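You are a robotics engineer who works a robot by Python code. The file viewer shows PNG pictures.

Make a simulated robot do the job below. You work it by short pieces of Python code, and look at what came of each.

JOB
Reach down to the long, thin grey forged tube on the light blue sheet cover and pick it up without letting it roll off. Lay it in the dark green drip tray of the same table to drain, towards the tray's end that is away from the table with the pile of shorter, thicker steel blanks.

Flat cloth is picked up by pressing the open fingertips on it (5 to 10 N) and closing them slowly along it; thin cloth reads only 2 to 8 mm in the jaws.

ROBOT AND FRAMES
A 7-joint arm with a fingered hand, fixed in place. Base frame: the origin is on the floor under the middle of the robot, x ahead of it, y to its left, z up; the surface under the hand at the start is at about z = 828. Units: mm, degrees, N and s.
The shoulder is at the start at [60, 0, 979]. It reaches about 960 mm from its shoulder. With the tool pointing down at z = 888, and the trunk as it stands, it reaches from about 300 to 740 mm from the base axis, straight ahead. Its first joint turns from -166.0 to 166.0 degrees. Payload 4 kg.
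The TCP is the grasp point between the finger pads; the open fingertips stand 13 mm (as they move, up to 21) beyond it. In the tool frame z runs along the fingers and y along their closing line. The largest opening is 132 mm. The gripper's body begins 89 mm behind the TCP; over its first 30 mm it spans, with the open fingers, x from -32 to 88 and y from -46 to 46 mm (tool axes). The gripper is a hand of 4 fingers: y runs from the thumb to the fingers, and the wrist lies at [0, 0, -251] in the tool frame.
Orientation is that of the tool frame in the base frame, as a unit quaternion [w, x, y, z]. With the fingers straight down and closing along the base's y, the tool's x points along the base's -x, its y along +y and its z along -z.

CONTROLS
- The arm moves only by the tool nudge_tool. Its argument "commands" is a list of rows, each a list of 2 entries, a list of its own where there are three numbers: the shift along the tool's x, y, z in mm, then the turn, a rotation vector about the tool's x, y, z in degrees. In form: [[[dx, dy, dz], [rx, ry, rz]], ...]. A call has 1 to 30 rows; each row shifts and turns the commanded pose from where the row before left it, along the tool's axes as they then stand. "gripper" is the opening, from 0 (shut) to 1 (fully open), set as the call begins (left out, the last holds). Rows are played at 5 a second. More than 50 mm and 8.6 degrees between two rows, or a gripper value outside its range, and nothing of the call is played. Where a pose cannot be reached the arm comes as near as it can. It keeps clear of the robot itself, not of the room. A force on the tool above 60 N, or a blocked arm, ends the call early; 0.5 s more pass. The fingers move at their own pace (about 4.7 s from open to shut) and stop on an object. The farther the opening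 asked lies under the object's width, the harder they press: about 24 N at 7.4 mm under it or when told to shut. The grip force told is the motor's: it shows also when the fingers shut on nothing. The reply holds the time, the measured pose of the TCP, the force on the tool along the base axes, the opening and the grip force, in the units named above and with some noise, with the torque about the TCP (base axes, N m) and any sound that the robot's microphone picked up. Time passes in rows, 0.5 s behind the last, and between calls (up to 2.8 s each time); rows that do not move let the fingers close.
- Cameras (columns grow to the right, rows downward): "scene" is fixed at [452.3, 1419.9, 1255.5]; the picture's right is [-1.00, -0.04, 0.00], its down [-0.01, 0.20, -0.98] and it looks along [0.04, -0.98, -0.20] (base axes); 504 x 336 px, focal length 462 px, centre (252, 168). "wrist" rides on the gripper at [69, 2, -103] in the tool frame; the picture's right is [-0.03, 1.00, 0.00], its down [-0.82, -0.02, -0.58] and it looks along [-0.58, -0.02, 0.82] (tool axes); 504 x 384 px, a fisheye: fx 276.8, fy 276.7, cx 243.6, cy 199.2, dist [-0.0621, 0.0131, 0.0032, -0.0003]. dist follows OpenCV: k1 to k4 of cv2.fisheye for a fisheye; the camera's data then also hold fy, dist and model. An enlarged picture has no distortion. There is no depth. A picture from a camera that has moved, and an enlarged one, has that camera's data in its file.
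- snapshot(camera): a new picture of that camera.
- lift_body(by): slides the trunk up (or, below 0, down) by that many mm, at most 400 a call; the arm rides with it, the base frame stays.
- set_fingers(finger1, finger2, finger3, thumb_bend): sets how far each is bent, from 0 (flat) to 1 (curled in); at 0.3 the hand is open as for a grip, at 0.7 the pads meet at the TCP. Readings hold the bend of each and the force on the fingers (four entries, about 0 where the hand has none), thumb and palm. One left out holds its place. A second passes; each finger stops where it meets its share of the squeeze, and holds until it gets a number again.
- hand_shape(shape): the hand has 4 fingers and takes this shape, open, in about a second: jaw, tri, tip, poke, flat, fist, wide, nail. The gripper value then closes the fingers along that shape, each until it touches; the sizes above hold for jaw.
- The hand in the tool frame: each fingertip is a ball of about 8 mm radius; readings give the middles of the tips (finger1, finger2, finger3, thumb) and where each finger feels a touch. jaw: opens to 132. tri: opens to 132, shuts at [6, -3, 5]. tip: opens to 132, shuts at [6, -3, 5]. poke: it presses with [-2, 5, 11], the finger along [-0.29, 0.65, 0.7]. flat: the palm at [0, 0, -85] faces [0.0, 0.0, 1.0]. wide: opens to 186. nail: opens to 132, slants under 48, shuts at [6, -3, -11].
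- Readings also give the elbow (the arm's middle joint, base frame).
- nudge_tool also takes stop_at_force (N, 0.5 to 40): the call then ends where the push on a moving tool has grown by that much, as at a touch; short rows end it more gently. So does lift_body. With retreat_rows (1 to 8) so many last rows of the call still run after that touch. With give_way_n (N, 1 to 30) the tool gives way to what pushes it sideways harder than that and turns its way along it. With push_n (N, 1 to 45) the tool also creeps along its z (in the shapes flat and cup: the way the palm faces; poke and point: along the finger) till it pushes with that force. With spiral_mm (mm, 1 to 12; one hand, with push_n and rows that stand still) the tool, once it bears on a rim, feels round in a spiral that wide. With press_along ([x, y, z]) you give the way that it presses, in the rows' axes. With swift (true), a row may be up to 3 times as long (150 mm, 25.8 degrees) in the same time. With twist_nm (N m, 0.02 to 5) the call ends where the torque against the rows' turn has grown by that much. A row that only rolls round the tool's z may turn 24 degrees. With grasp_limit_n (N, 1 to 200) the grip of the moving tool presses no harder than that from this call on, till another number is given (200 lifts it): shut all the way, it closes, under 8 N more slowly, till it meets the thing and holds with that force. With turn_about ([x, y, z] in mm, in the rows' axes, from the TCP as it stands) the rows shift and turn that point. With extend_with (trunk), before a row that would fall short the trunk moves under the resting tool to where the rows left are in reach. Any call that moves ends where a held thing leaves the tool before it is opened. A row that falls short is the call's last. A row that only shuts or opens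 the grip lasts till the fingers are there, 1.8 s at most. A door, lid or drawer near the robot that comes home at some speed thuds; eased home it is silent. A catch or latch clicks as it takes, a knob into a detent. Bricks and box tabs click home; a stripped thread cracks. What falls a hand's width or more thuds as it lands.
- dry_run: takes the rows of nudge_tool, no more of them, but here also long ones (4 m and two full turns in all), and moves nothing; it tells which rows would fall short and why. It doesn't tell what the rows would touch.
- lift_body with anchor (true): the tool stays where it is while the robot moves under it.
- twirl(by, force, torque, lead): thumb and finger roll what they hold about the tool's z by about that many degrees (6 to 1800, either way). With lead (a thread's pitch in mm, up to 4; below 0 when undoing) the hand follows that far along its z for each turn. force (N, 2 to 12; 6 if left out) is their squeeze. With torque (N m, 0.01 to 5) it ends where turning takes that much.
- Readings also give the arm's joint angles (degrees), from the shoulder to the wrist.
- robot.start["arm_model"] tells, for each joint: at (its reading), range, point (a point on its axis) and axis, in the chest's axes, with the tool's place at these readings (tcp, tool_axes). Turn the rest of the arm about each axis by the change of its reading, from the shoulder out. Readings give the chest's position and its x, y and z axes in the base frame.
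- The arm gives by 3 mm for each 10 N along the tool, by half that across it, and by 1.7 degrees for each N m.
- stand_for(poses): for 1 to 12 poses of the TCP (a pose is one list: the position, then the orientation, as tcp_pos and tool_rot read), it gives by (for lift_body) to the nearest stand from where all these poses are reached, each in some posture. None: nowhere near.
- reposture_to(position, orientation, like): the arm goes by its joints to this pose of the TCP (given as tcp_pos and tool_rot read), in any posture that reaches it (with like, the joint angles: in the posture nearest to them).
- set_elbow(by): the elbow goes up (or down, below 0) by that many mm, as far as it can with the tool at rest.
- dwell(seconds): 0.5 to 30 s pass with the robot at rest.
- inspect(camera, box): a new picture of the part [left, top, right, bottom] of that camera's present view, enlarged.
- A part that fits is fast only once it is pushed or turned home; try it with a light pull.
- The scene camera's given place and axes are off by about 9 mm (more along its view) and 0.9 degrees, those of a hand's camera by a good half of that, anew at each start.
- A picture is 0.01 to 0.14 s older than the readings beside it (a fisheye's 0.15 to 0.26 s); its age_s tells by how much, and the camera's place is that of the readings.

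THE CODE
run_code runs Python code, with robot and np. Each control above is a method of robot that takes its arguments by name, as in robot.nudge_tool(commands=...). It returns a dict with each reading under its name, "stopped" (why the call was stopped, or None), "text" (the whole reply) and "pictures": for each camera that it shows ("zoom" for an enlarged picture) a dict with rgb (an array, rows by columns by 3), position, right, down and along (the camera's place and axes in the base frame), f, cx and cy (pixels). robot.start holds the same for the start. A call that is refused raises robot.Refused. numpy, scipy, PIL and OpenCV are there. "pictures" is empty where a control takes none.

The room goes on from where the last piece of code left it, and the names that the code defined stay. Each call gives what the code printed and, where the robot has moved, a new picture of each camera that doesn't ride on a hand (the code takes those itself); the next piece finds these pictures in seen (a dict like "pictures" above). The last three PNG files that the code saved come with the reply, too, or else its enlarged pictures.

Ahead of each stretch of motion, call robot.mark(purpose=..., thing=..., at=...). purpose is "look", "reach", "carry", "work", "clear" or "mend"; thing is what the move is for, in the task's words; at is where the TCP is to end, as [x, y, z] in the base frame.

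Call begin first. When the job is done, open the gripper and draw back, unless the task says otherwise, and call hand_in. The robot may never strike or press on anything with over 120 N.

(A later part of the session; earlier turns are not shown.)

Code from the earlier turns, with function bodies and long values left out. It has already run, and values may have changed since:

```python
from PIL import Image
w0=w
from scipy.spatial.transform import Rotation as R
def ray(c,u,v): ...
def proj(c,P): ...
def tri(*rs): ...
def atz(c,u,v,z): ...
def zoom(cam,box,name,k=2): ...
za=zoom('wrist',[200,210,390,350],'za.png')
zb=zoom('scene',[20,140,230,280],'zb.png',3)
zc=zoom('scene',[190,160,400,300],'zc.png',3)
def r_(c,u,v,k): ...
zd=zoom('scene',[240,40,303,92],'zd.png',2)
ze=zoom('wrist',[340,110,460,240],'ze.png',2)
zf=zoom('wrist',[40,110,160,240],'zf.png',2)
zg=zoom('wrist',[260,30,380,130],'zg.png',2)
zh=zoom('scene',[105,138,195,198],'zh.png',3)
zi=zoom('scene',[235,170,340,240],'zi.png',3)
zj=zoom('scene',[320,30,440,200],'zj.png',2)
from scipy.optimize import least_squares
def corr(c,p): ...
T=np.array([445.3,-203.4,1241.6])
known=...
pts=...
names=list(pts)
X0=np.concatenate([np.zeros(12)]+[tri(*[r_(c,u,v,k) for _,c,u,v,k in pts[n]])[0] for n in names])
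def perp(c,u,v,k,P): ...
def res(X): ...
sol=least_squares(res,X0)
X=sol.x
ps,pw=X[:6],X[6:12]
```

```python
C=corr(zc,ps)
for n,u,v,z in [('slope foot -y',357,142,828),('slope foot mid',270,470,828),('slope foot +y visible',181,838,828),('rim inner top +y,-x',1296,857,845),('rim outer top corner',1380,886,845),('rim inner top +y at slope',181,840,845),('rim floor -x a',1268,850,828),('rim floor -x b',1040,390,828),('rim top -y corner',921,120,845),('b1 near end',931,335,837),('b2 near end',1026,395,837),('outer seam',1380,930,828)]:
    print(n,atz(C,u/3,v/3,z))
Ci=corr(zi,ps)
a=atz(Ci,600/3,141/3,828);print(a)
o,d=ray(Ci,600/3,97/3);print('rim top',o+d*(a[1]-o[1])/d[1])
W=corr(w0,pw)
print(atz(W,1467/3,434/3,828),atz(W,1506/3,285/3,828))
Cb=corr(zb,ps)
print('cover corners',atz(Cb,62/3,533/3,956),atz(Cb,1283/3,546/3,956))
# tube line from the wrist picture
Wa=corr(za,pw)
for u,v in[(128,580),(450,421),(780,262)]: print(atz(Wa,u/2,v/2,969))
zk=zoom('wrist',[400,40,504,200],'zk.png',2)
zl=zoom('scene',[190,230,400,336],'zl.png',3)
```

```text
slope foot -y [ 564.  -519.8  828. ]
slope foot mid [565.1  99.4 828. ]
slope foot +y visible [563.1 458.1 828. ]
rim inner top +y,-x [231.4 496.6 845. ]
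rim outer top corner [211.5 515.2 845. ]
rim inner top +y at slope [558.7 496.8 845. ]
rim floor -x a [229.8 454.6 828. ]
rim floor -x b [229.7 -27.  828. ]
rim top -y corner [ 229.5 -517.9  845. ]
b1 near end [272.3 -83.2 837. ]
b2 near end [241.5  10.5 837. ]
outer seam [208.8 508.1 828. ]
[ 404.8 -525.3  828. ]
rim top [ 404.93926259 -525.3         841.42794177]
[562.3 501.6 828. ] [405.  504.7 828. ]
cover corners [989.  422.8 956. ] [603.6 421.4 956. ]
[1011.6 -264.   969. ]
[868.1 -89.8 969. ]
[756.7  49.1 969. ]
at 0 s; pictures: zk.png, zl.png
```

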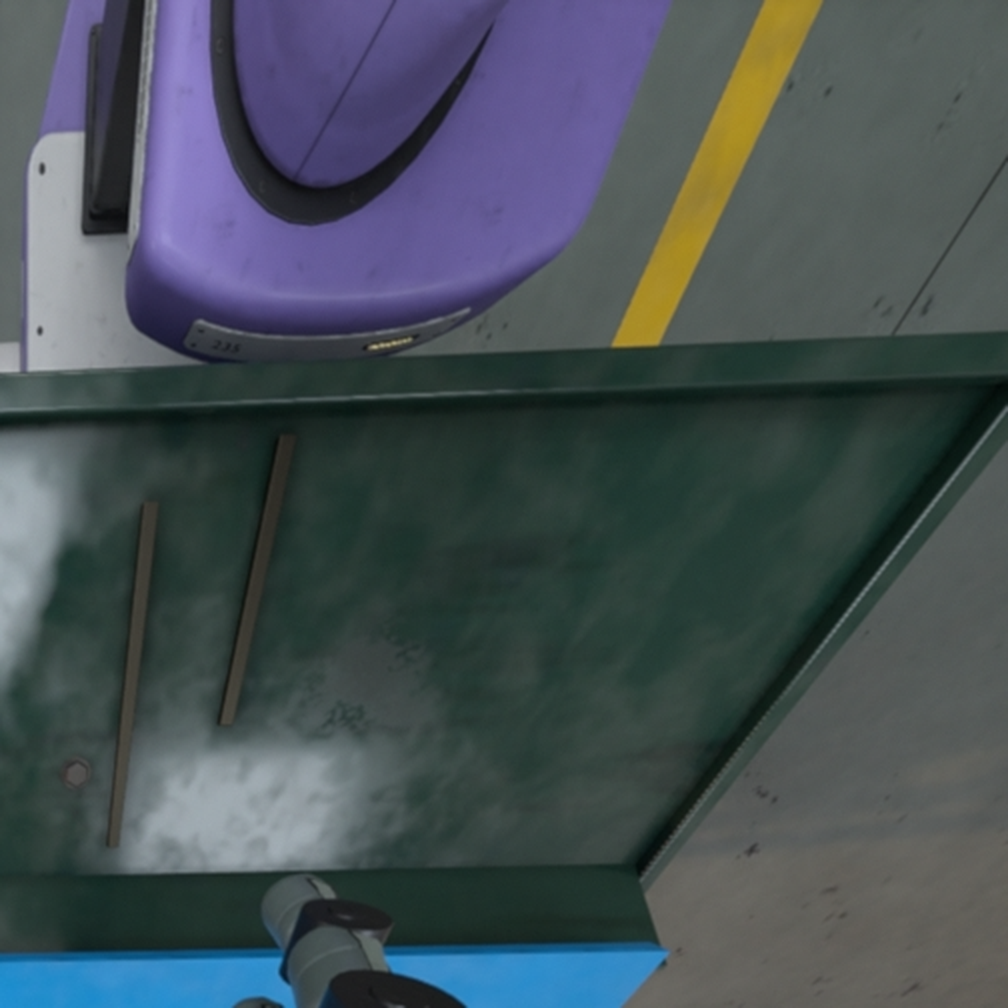

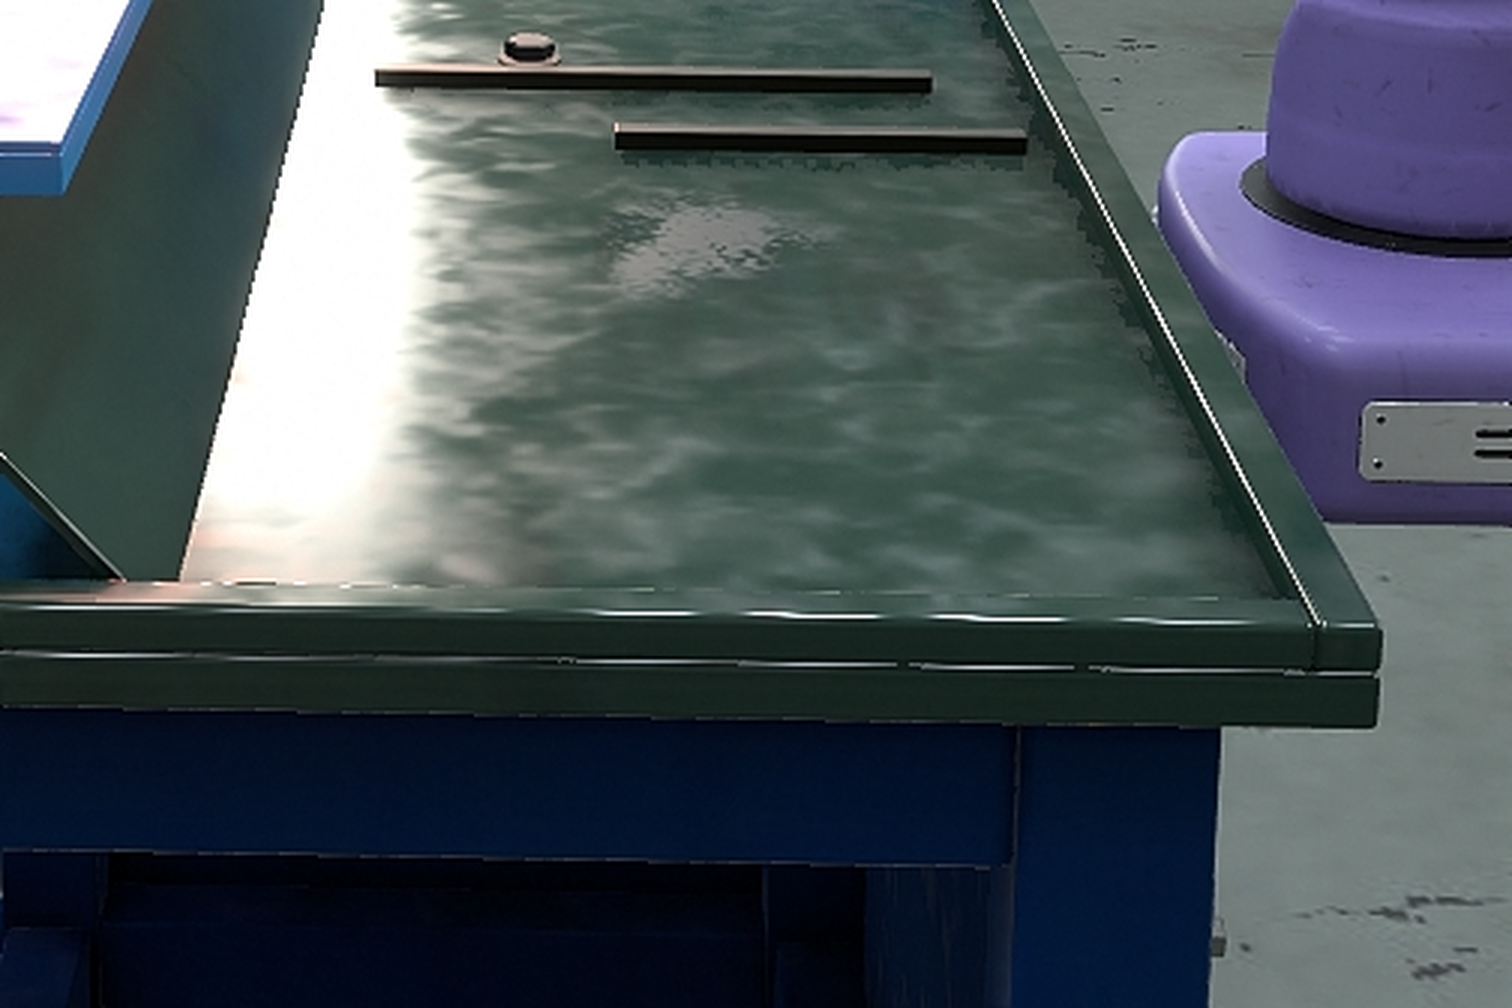

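```python
am=robot.start['arm_model']
def fk(q):
    Rm=np.eye(3);t=np.zeros(3);P=[]
    for i in range(7):
        a=np.array(am['axis'][i]);a/=np.linalg.norm(a);p=np.array(am['point'][i]);P.append(Rm@p+t)
        Ri=R.from_rotvec(a*np.radians(q[i]-am['at'][i])).as_matrix()
        t=Rm@(p-Ri@p)+t;Rm=Rm@Ri
    return Rm@np.array(am['tcp'])+t,Rm@np.array(am['tool_axes']).T,P
for e in(2,5,10,15,20,25,30,35,40):
    q=list(am['at']);q[3]=e;_,_,P=fk(q);print(e,np.linalg.norm(P[5]-P[1]).round(1))
def quat(Rm):
    x,y,z,w=R.from_matrix(Rm).as_quat();return [w,x,y,z]
def rot(q): return R.from_quat([q[1],q[2],q[3],q[0]]).as_matrix()
def frame(ang,t,phi=0):
    d=np.array([np.cos(np.radians(ang)),np.sin(np.radians(ang)),0]);n=np.array([-d[1],d[0],0]);Z=np.array([0,0,1.])
    t=np.radians(t);M=np.c_[-d,n*np.cos(t)+Z*np.sin(t),n*np.sin(t)-Z*np.cos(t)]
    return M@R.from_rotvec([0,-np.radians(phi),0]).as_matrix()
G=np.array([849,-63,969.])
for phi in(0,3,6):
  for t in(18,20,22,24,26,28,30,32):
    M=frame(-51.3,t,phi);p=G-M@[0,25,6];wr=p-251*M[:,2]
    r=robot.stand_for(poses=[list(p)+quat(M)])
    print(phi,t,p.round(0),np.linalg.norm(wr-[61,1,1144]).round(1),r.get('by'))
print(r['text'])
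```

```text
2 701.2
5 702.6
10 703.9
15 703.8
20 702.4
25 699.7
30 695.6
35 690.3
40 683.6
0 18 [829. -79. 967.] 721.7 None
0 20 [829. -79. 966.] 716.0 None
0 22 [829. -79. 965.] 710.5 None
0 24 [829. -79. 964.] 705.2 None
0 26 [829. -79. 963.] 700.0 None
0 28 [830. -79. 963.] 694.9 None
0 30 [830. -78. 962.] 690.0 None
0 32 [830. -78. 961.] 685.4 None
3 18 [829. -79. 967.] 711.7 None
3 20 [829. -79. 966.] 706.0 None
3 22 [829. -79. 965.] 700.4 None
3 24 [829. -79. 964.] 694.9 None
3 26 [829. -78. 963.] 689.7 None
3 28 [829. -78. 963.] 684.5 None
3 30 [830. -78. 962.] 679.6 None
3 32 [830. -78. 961.] 674.9 None
6 18 [829. -79. 967.] 701.9 None
6 20 [829. -78. 966.] 696.1 None
6 22 [829. -78. 965.] 690.5 None
6 24 [829. -78. 964.] 685.0 None
6 26 [829. -78. 963.] 679.7 None
6 28 [829. -78. 963.] 674.5 None
6 30 [829. -78. 962.] 669.5 None
6 32 [830. -78. 961.] 664.7 None
by: None
at 0 s; pictures: scene
```

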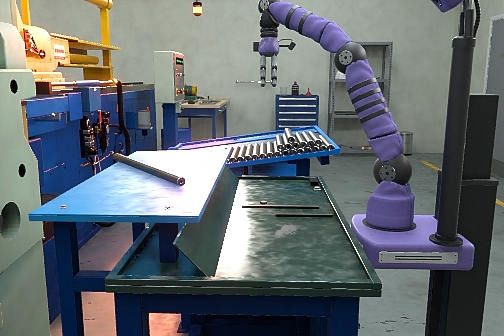

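```python
p0=np.array(robot.start['tcp_pos']);M0=rot(robot.start['tool_rot'])
def row(p0,M0,p1,M1): return [list(M0.T@(np.array(p1)-p0)),list(np.degrees(R.from_matrix(M0.T@M1).as_rotvec()))]
for t,phi in[(24,4),(30,8),(30,15),(30,25)]:
    M=frame(-51.3,t,phi);p=G-M@[0,25,6];wr=p-251*M[:,2]
    print(t,phi,M[:,2].round(2),np.linalg.norm(wr-[61,1,1144]).round(1),np.linalg.norm(wr-[61,1,979]).round(1),robot.stand_for(poses=[list(p)+quat(M)])['text'])
    print(robot.dry_run(commands=[row(p0,M0,p,M)])['text'])
for x in(680,700,720,730,740,750,760,770):
    M=frame(-51.3,0,0);p=np.array([x,0,965.]);wr=p-251*M[:,2]
    print(x,np.linalg.norm(wr-[61,1,1144]).round(1),np.linalg.norm(wr-[61,1,979]).round(1),robot.stand_for(poses=[list(p)+quat(M)])['text'],robot.dry_run(commands=[row(p0,M0,p,M)])['text'])
```

```text
24 4 [ 0.36  0.2  -0.91] 691.6 722.3 by: None
would fall short: row 1 (row 1: the arm is stretched; short by 60.0 mm and 7.0 degrees; the last pose is in reach with the trunk moved by 100.0 mm; with extend_with the robot looks for a place from which the rows are in reach)
fingertips at the last pose, as now bent (base frame): [[871.0, -21.0, 989.0], [893.0, -50.0, 991.0], [787.0, -135.0, 931.0], [766.0, -106.0, 929.0]]
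30 8 [ 0.47  0.2  -0.86] 663.0 691.1 by: None
every row is in reach
fingertips at the last pose, as now bent (base frame): [[870.0, -22.0, 993.0], [890.0, -52.0, 997.0], [790.0, -132.0, 923.0], [770.0, -103.0, 919.0]]
30 15 [ 0.54  0.1  -0.84] 641.6 669.3 by: 100.0
every row is in reach
fingertips at the last pose, as now bent (base frame): [[871.0, -22.0, 991.0], [889.0, -52.0, 999.0], [789.0, -132.0, 925.0], [771.0, -102.0, 917.0]]
30 25 [ 0.62 -0.05 -0.78] 616.0 641.4 by: 100.0
every row is in reach
fingertips at the last pose, as now bent (base frame): [[873.0, -22.0, 988.0], [887.0, -52.0, 1001.0], [787.0, -132.0, 927.0], [773.0, -102.0, 914.0]]
680 623.2 662.8 by: 100.0 every row is in reach
fingertips at the last pose, as now bent (base frame): [[725.0, 60.0, 960.0], [748.0, 32.0, 960.0], [632.0, -61.0, 960.0], [610.0, -33.0, 960.0]]
700 643.0 681.5 by: 100.0 every row is in reach
fingertips at the last pose, as now bent (base frame): [[745.0, 60.0, 960.0], [768.0, 32.0, 960.0], [652.0, -61.0, 960.0], [630.0, -33.0, 960.0]]
720 662.9 700.3 by: None every row is in reach
fingertips at the last pose, as now bent (base frame): [[765.0, 60.0, 960.0], [788.0, 32.0, 960.0], [672.0, -61.0, 961.0], [650.0, -33.0, 960.0]]
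730 672.9 709.7 by: None would fall short: row 1 (row 1: the arm is stretched; short by 11.0 mm and 1.0 degrees; the last pose is in reach with the trunk moved by 50.0 mm; with extend_with the robot looks for a place from which the rows are in reach)
fingertips at the last pose, as now bent (base frame): [[775.0, 60.0, 960.0], [798.0, 32.0, 960.0], [682.0, -61.0, 960.0], [660.0, -33.0, 960.0]]
740 682.8 719.2 by: None would fall short: row 1 (row 1: the arm is stretched; short by 34.0 mm and 4.0 degrees; the last pose is in reach with the trunk moved by 50.0 mm; with extend_with the robot looks for a place from which the rows are in reach)
fingertips at the last pose, as now bent (base frame): [[785.0, 60.0, 960.0], [808.0, 32.0, 960.0], [692.0, -61.0, 960.0], [670.0, -33.0, 960.0]]
750 692.8 728.6 by: None would fall short: row 1 (row 1: the arm is stretched; short by 58.0 mm and 6.0 degrees; the last pose is in reach with the trunk moved by 100.0 mm; with extend_with the robot looks for a place from which the rows are in reach)
fingertips at the last pose, as now bent (base frame): [[795.0, 60.0, 960.0], [818.0, 32.0, 960.0], [702.0, -61.0, 960.0], [680.0, -33.0, 960.0]]
760 702.7 738.1 by: None would fall short: row 1 (row 1: the arm is stretched; short by 82.0 mm and 9.0 degrees; the last pose is in reach with the trunk moved by 150.0 mm; with extend_with the robot looks for a place from which the rows are in reach)
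fingertips at the last pose, as now bent (base frame): [[805.0, 60.0, 960.0], [828.0, 32.0, 960.0], [712.0, -61.0, 960.0], [690.0, -33.0, 960.0]]
770 712.6 747.6 by: None would fall short: row 1 (row 1: the arm is stretched; short by 104.0 mm and 11.0 degrees; no clear posture reaches the last pose from here; it does with the tool turned by [19.0, -23.0, 0.0] degrees about the base axes; with extend_with the robot looks for a place from which the rows are in reach)
fingertips at the last pose, as now bent (base frame): [[815.0, 60.0, 960.0], [838.0, 32.0, 960.0], [722.0, -61.0, 960.0], [700.0, -33.0, 960.0]]
at 0 s; pictures: scene
```

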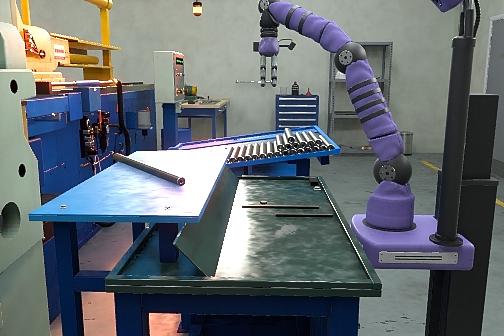

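```python
robot.mark(purpose='reach',thing='long thin grey forged tube',at=[829,-79,964])
r=robot.lift_body(by=160,anchor=True);print(r['text'])
if not r['stopped']:
    r=robot.set_fingers(finger1=0.34,finger2=0.34,finger3=0.75,thumb_bend=0.75);print(r['text'])
w1=robot.snapshot(camera='wrist')['pictures']['wrist']
Image.fromarray(w1['rgb']).resize((1512,1152),Image.LANCZOS).save('w1.png');r1=r
zm=zoom('scene',[225,20,330,95],'zm.png',2)
```

```text
time: 2.9
tcp_pos: [444.5, -204.3, 1241.2]
tool_rot: [0.001, 0.0, 1.0, 0.0]
force: [0.8, -0.6, -0.4]
torque: [0.02, -0.02, 0.04]
width: 131.9
gripper_force: 0.0
shape: jaw
bend: [0.3, 0.3, 0.3, 0.3]
finger forces: [0.1, 0.1, 0.1, 0.0, 0.0, 0.0]
fingertips: [[18.1, 74.2, 5.7], [-18.3, 74.4, 5.0], [-17.2, -73.8, 4.5], [18.0, -74.3, 5.2]]
joint angles: [31.4, 10.1, 4.1, 87.1, -0.7, 82.8, -117.2]
elbow: [147.3, -52.4, 1496.4]
trunk travel left (down, up): [-584.0, 6.0]
chest position: [0.3, 0.2, 1140.2]
chest axes: [[1.0, 0.0, -0.0002], [0.0, 1.0, 0.0], [0.0002, 0.0, 1.0]]
time: 4.2
tcp_pos: [444.2, -203.9, 1242.2]
tool_rot: [0.001, 0.0, 1.0, 0.0]
force: [-0.1, -0.2, 0.6]
mean force: [0.09, 0.2, 0.15]
torque: [0.0, 0.01, 0.0]
width: 62.4
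gripper_force: 0.2
shape: fingers
bend: [0.34, 0.34, 0.55, 0.73]
finger forces: [0.0, 0.1, 0.0, 0.0, 0.0, 0.1]
fingertips: [[17.5, 66.9, 5.9], [-17.3, 67.2, 5.2], [-17.6, -30.8, 11.2], [18.5, -9.8, 7.7]]
joint angles: [31.4, 10.1, 4.1, 87.0, -0.7, 82.9, -117.2]
elbow: [147.3, -52.4, 1496.4]
trunk travel left (down, up): [-584.0, 6.0]
chest position: [0.3, 0.2, 1140.1]
chest axes: [[1.0, 0.0, -0.0002], [0.0, 1.0, 0.0], [0.0002, 0.0, 1.0]]
at 4 s; pictures: scene, w1.png, zm.png
```

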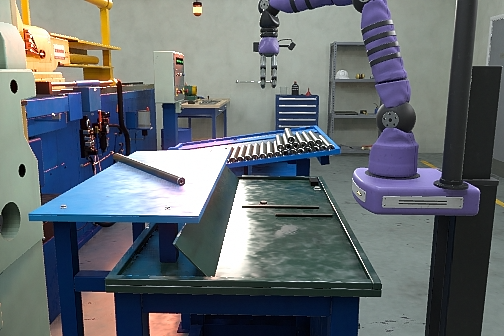

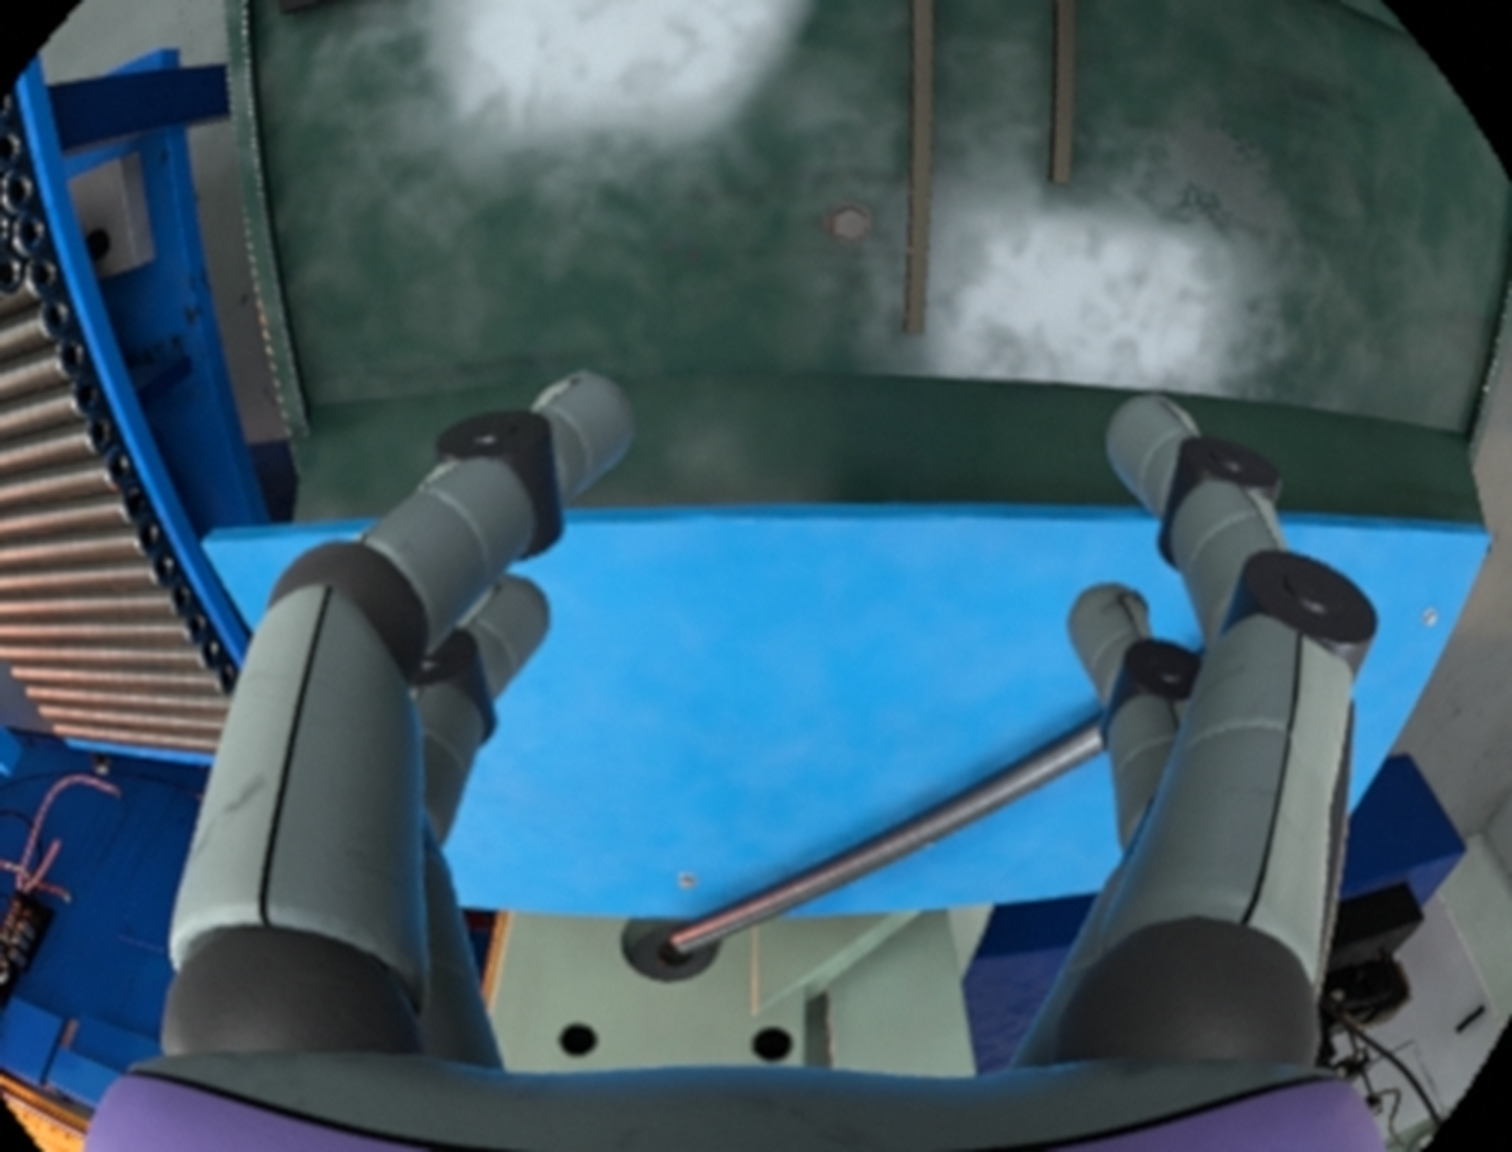

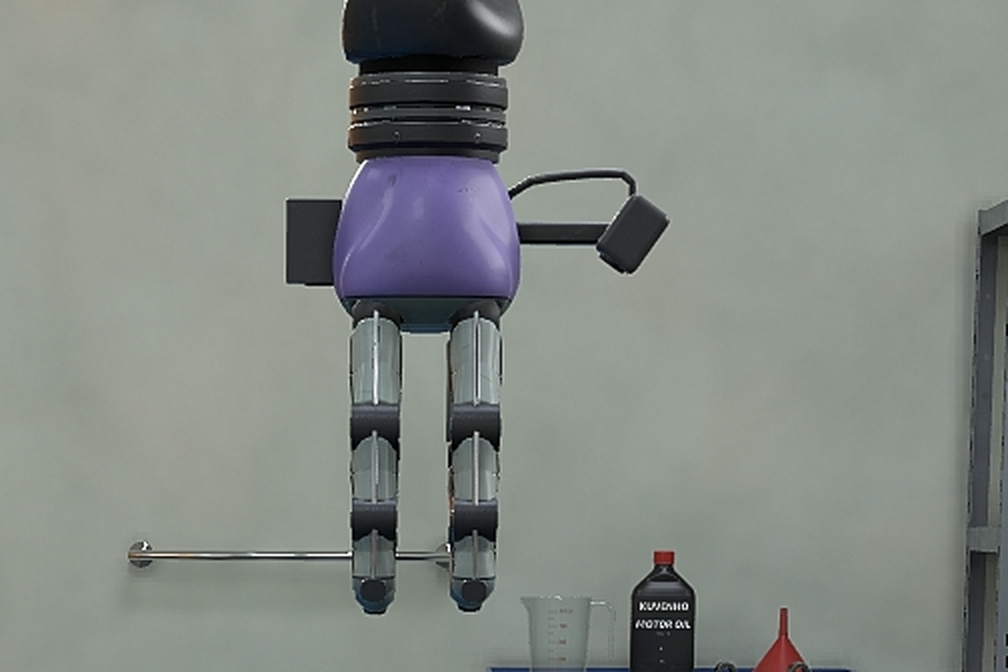

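```python
r=robot.snapshot(camera='wrist');print(r['text']);w1=r['pictures']['wrist']
Image.fromarray(w1['rgb']).resize((1512,1152),Image.LANCZOS).save('w1.png')
print(r.keys())
```

```text
taken
dict_keys(['stopped', 'text', 'taken', 'pictures'])
at 4 s; pictures: w1.png
```

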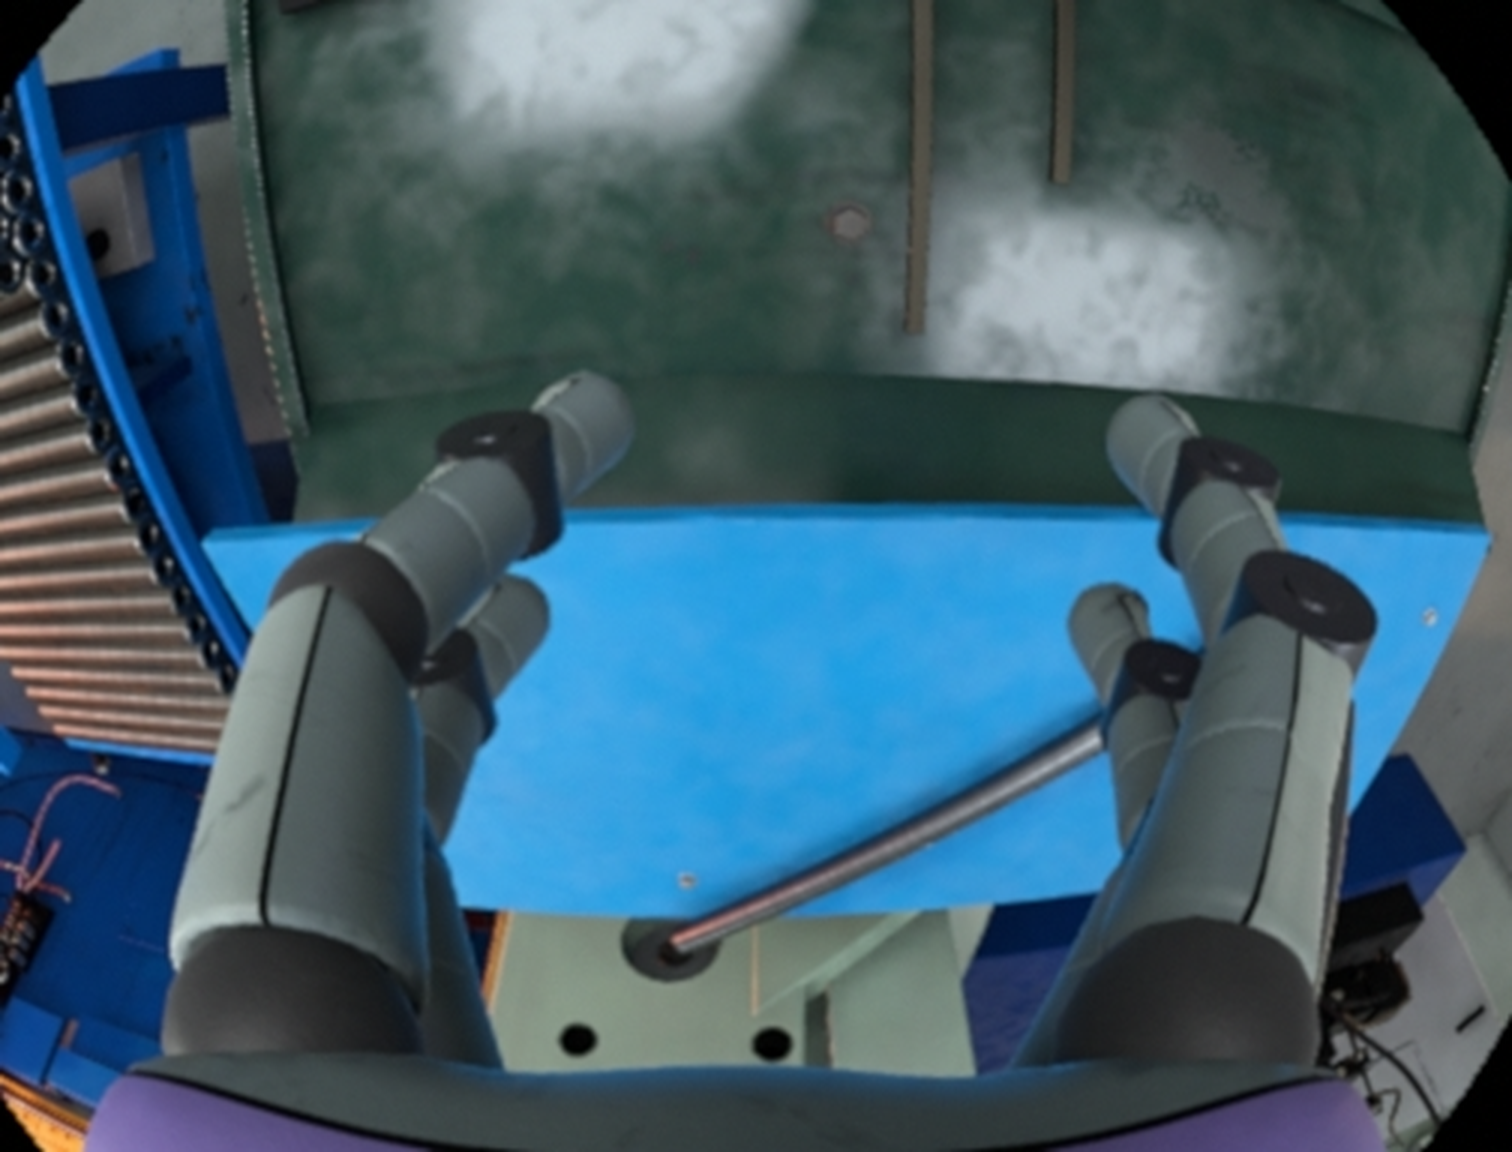

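```python
from scipy.spatial.transform import Slerp
Wc=corr(w0,pw)
camT={'position':M0.T@(Wc['position']-p0),**{k:M0.T@Wc[k] for k in('right','down','along')}}
def camat(p,M):
    c=dict(w0);c['position']=p+M@camT['position']
    for k in('right','down','along'):c[k]=M@camT[k]
    return c
def interp(pa,Ma,pb,Mb,s): return pa+(pb-pa)*s, Ma@R.from_rotvec(R.from_matrix(Ma.T@Mb).as_rotvec()*s).as_matrix()
pc=np.array(r1['tcp_pos']);Mc=rot(r1['tool_rot'])
Mg=frame(-51.3,24,4);pg=G-Mg@[0,22,8];ph=pg-70*Mg[:,2]
A=np.array([692,138,969.]);B=np.array([1010,-264,969.])
for s in np.linspace(0,1,11):
    p,M=interp(pc,Mc,ph,Mg,s);c=camat(p,M);print(round(s,1),p.round(),(proj(c,A)*3).round(),(proj(c,B)*3).round(),np.linalg.norm(p-251*M[:,2]-[60,0,1140]).round())
print(robot.dry_run(commands=[row(pc,Mc,ph,Mg),row(ph,Mg,pg,Mg)])['text'])
```

```text
0.0 [ 444. -204. 1242.] [1235.  648.] [678. 940.] 560.0
0.1 [ 480. -193. 1221.] [1267.  563.] [706. 927.] 567.0
0.2 [ 516. -181. 1200.] [1290.  471.] [731. 915.] 575.0
0.3 [ 553. -170. 1179.] [1302.  372.] [752. 902.] 584.0
0.4 [ 589. -159. 1158.] [1303.  265.] [770. 891.] 594.0
0.5 [ 625. -148. 1137.] [1290.  151.] [783. 882.] 606.0
0.6 [ 661. -136. 1116.] [1259.   28.] [792. 878.] 618.0
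0.7 [ 697. -125. 1094.] [1206. -103.] [798. 878.] 632.0
0.8 [ 733. -114. 1073.] [1124. -244.] [800. 885.] 647.0
0.9 [ 769. -102. 1052.] [1003. -392.] [798. 900.] 663.0
1.0 [ 805.  -91. 1031.] [ 830. -544.] [794. 926.] 680.0
every row is in reach
fingertips at the last pose, as now bent (base frame): [[869.0, -24.0, 989.0], [891.0, -52.0, 991.0], [823.0, -107.0, 946.0], [815.0, -67.0, 955.0]]
at 4 s; pictures: scene
```

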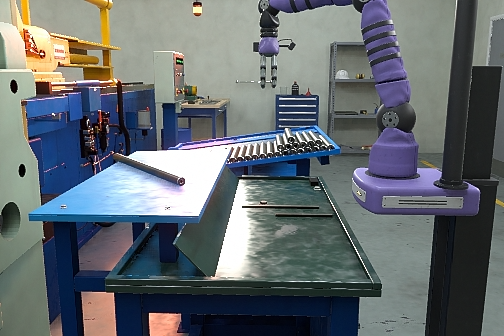

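```python
def rows_from(poses):
    return [[[float(x) for x in a] for a in row(*poses[i],*poses[i+1])] for i in range(len(poses)-1)]
def line(pa,Ma,pb,Mb,step=30,astep=5):
    n=int(max(1,np.ceil(np.linalg.norm(pb-pa)/step),np.ceil(np.degrees(R.from_matrix(Ma.T@Mb).magnitude())/astep)))
    return [interp(pa,Ma,pb,Mb,s) for s in np.linspace(0,1,n+1)]
pm,Mm=interp(pc,Mc,ph,Mg,0.5)
robot.mark(purpose='reach',thing='long thin grey forged tube',at=[float(x) for x in pg.round()])
r2=robot.nudge_tool(commands=rows_from(line(pc,Mc,pm,Mm)));print(r2['text'])
cmd=(pm,Mm)
w2=robot.snapshot(camera='wrist')['pictures']['wrist']
Image.fromarray(w2['rgb']).resize((1512,1152),Image.LANCZOS).save('w2.png')
zn=zoom('wrist',[385,10,470,95],'zn.png',2)
zo=zoom('wrist',[215,240,310,335],'zo.png',2)
```

```text
time: 6.3
tcp_pos: [623.7, -148.5, 1136.0]
tool_rot: [0.063, 0.219, 0.97, 0.088]
force: [-0.1, 0.2, 0.1]
torque: [0.01, -0.05, 0.04]
width: 51.7
gripper_force: 0.1
shape: fingers
bend: [0.34, 0.34, 0.75, 0.75]
finger forces: [0.0, 0.0, 0.0, 0.1, 0.0, 0.0]
fingertips: [[17.5, 66.9, 5.9], [-17.3, 67.2, 5.2], [-18.1, 1.0, -0.8], [18.1, 1.7, 0.2]]
joint angles: [22.3, 31.9, 4.9, 73.4, 8.8, 68.8, -85.5]
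elbow: [272.9, -78.3, 1434.6]
joints allow a turn about the tool's z of: [280.0, -120.0]
trunk travel left (down, up): [-584.0, 6.0]
chest position: [0.1, 0.0, 1140.1]
chest axes: [[1.0, 0.0, 0.0], [0.0, 1.0, 0.0001], [0.0, -0.0001, 1.0]]
at 6 s; pictures: scene, w2.png, zn.png, zo.png
```

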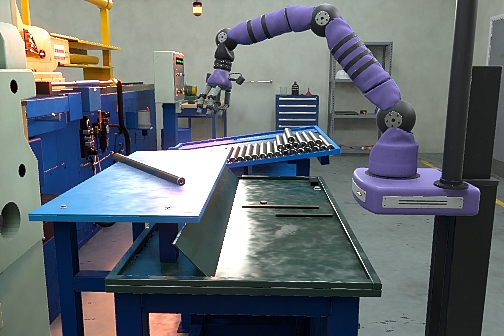

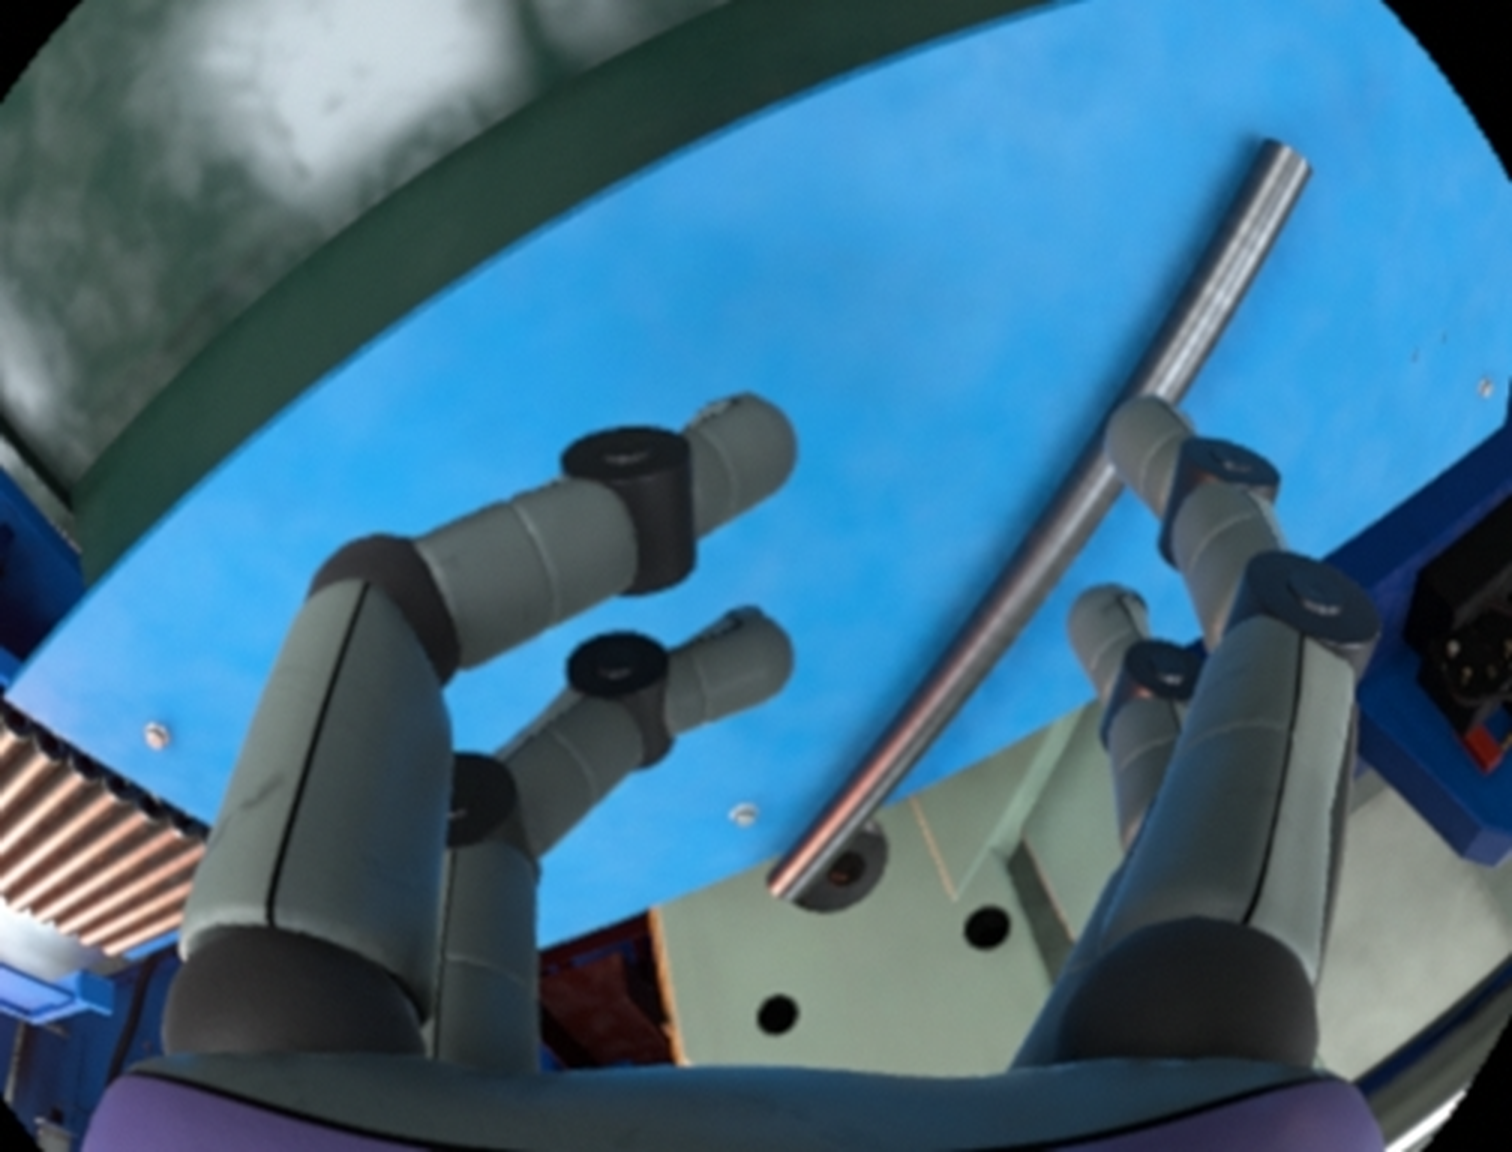

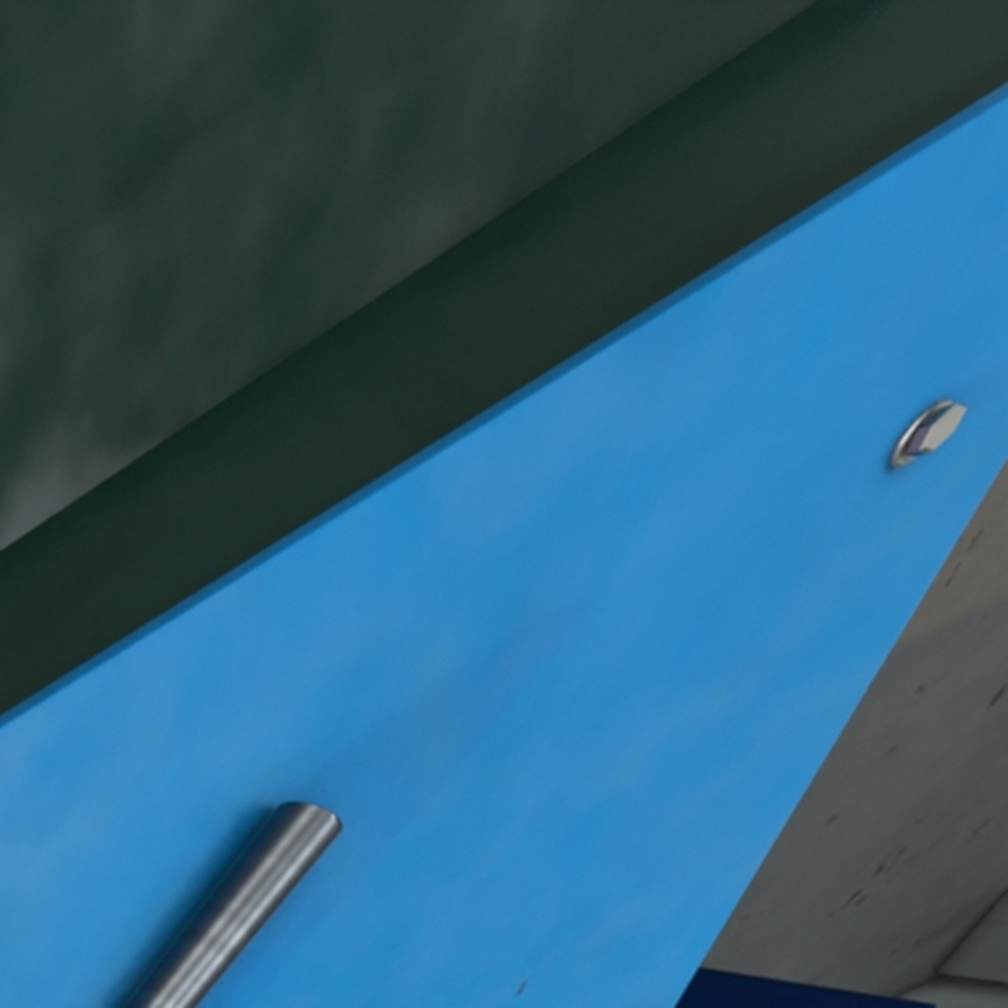

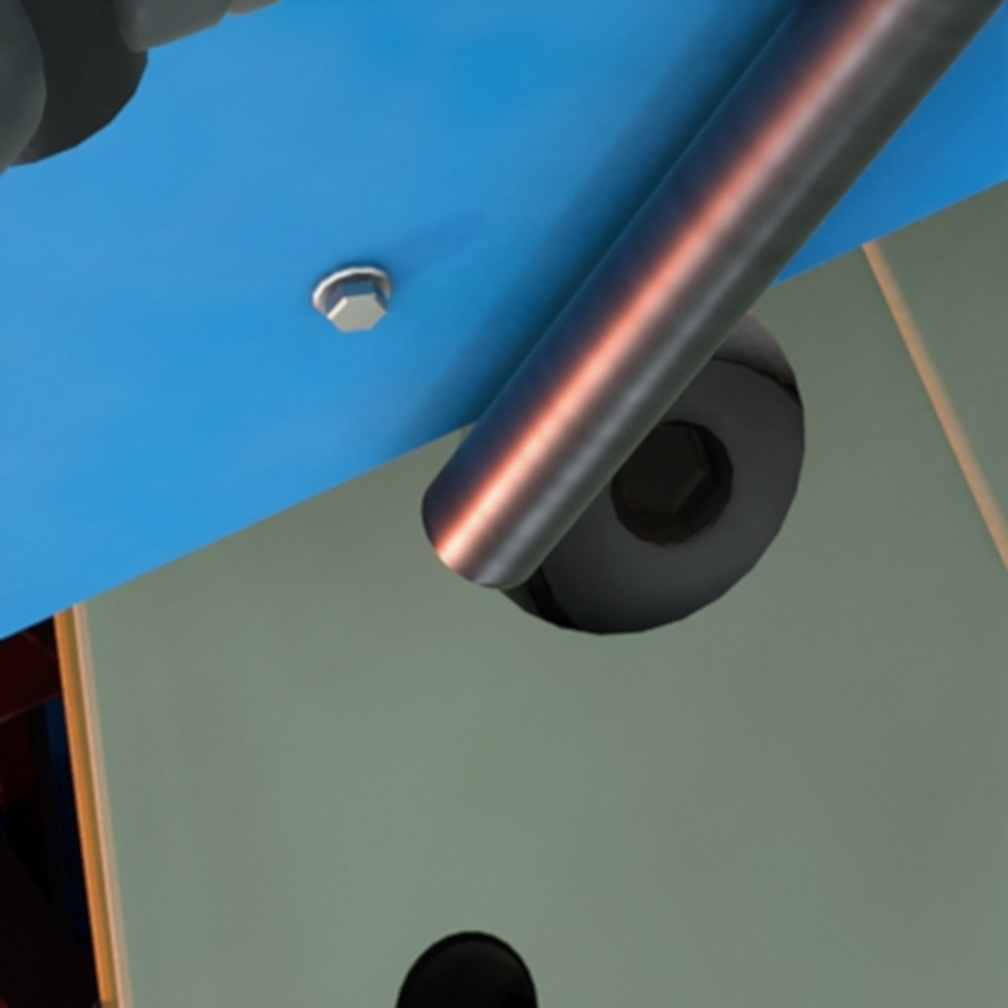

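```python
zp=zoom('scene',[180,60,270,120],'zp.png',2)
ct=camat(np.zeros(3),np.eye(3))
def atx(u,v,x):
    o,d=ray(ct,u/3,v/3);return (o+d*(x-o[0])/d[0]).round(1)
for n,u,v,x in[('th tip',745,447,18),('th dip',627,456,27.5),('f3 tip',748,657,-18),('f3 dip',617,666,-8.5),('f3 pip',455,797,-8),('f1 tip',1152,440,18),('f1 dip',1227,464,27.5),('f1 pip',1313,598,28),('f2 dip',1165,670,-8.5)]: print(n,atx(u,v,x))
for P in r2['fingertips']: print((proj(ct,P)*3).round())
zq=zoom('wrist',[90,110,280,290],'zq.png',2)
zr=zoom('wrist',[290,130,400,240],'zr.png',2)
```

```text
th tip [18.   0.9  0.3]
th dip [ 27.5 -12.6 -22.1]
f3 tip [-18.    1.   -2.3]
f3 dip [ -8.5 -17.9 -15.8]
f3 pip [ -8.  -35.8 -42.3]
f1 tip [18.  68.2  6.9]
f1 dip [ 27.5  64.4 -21.2]
f1 pip [ 28.   57.7 -52.5]
f2 dip [ -8.5  65.6 -20. ]
[1147.  445.]
[1108.  619.]
[748. 652.]
[750. 447.]
at 6 s; pictures: zp.png, zq.png, zr.png
```

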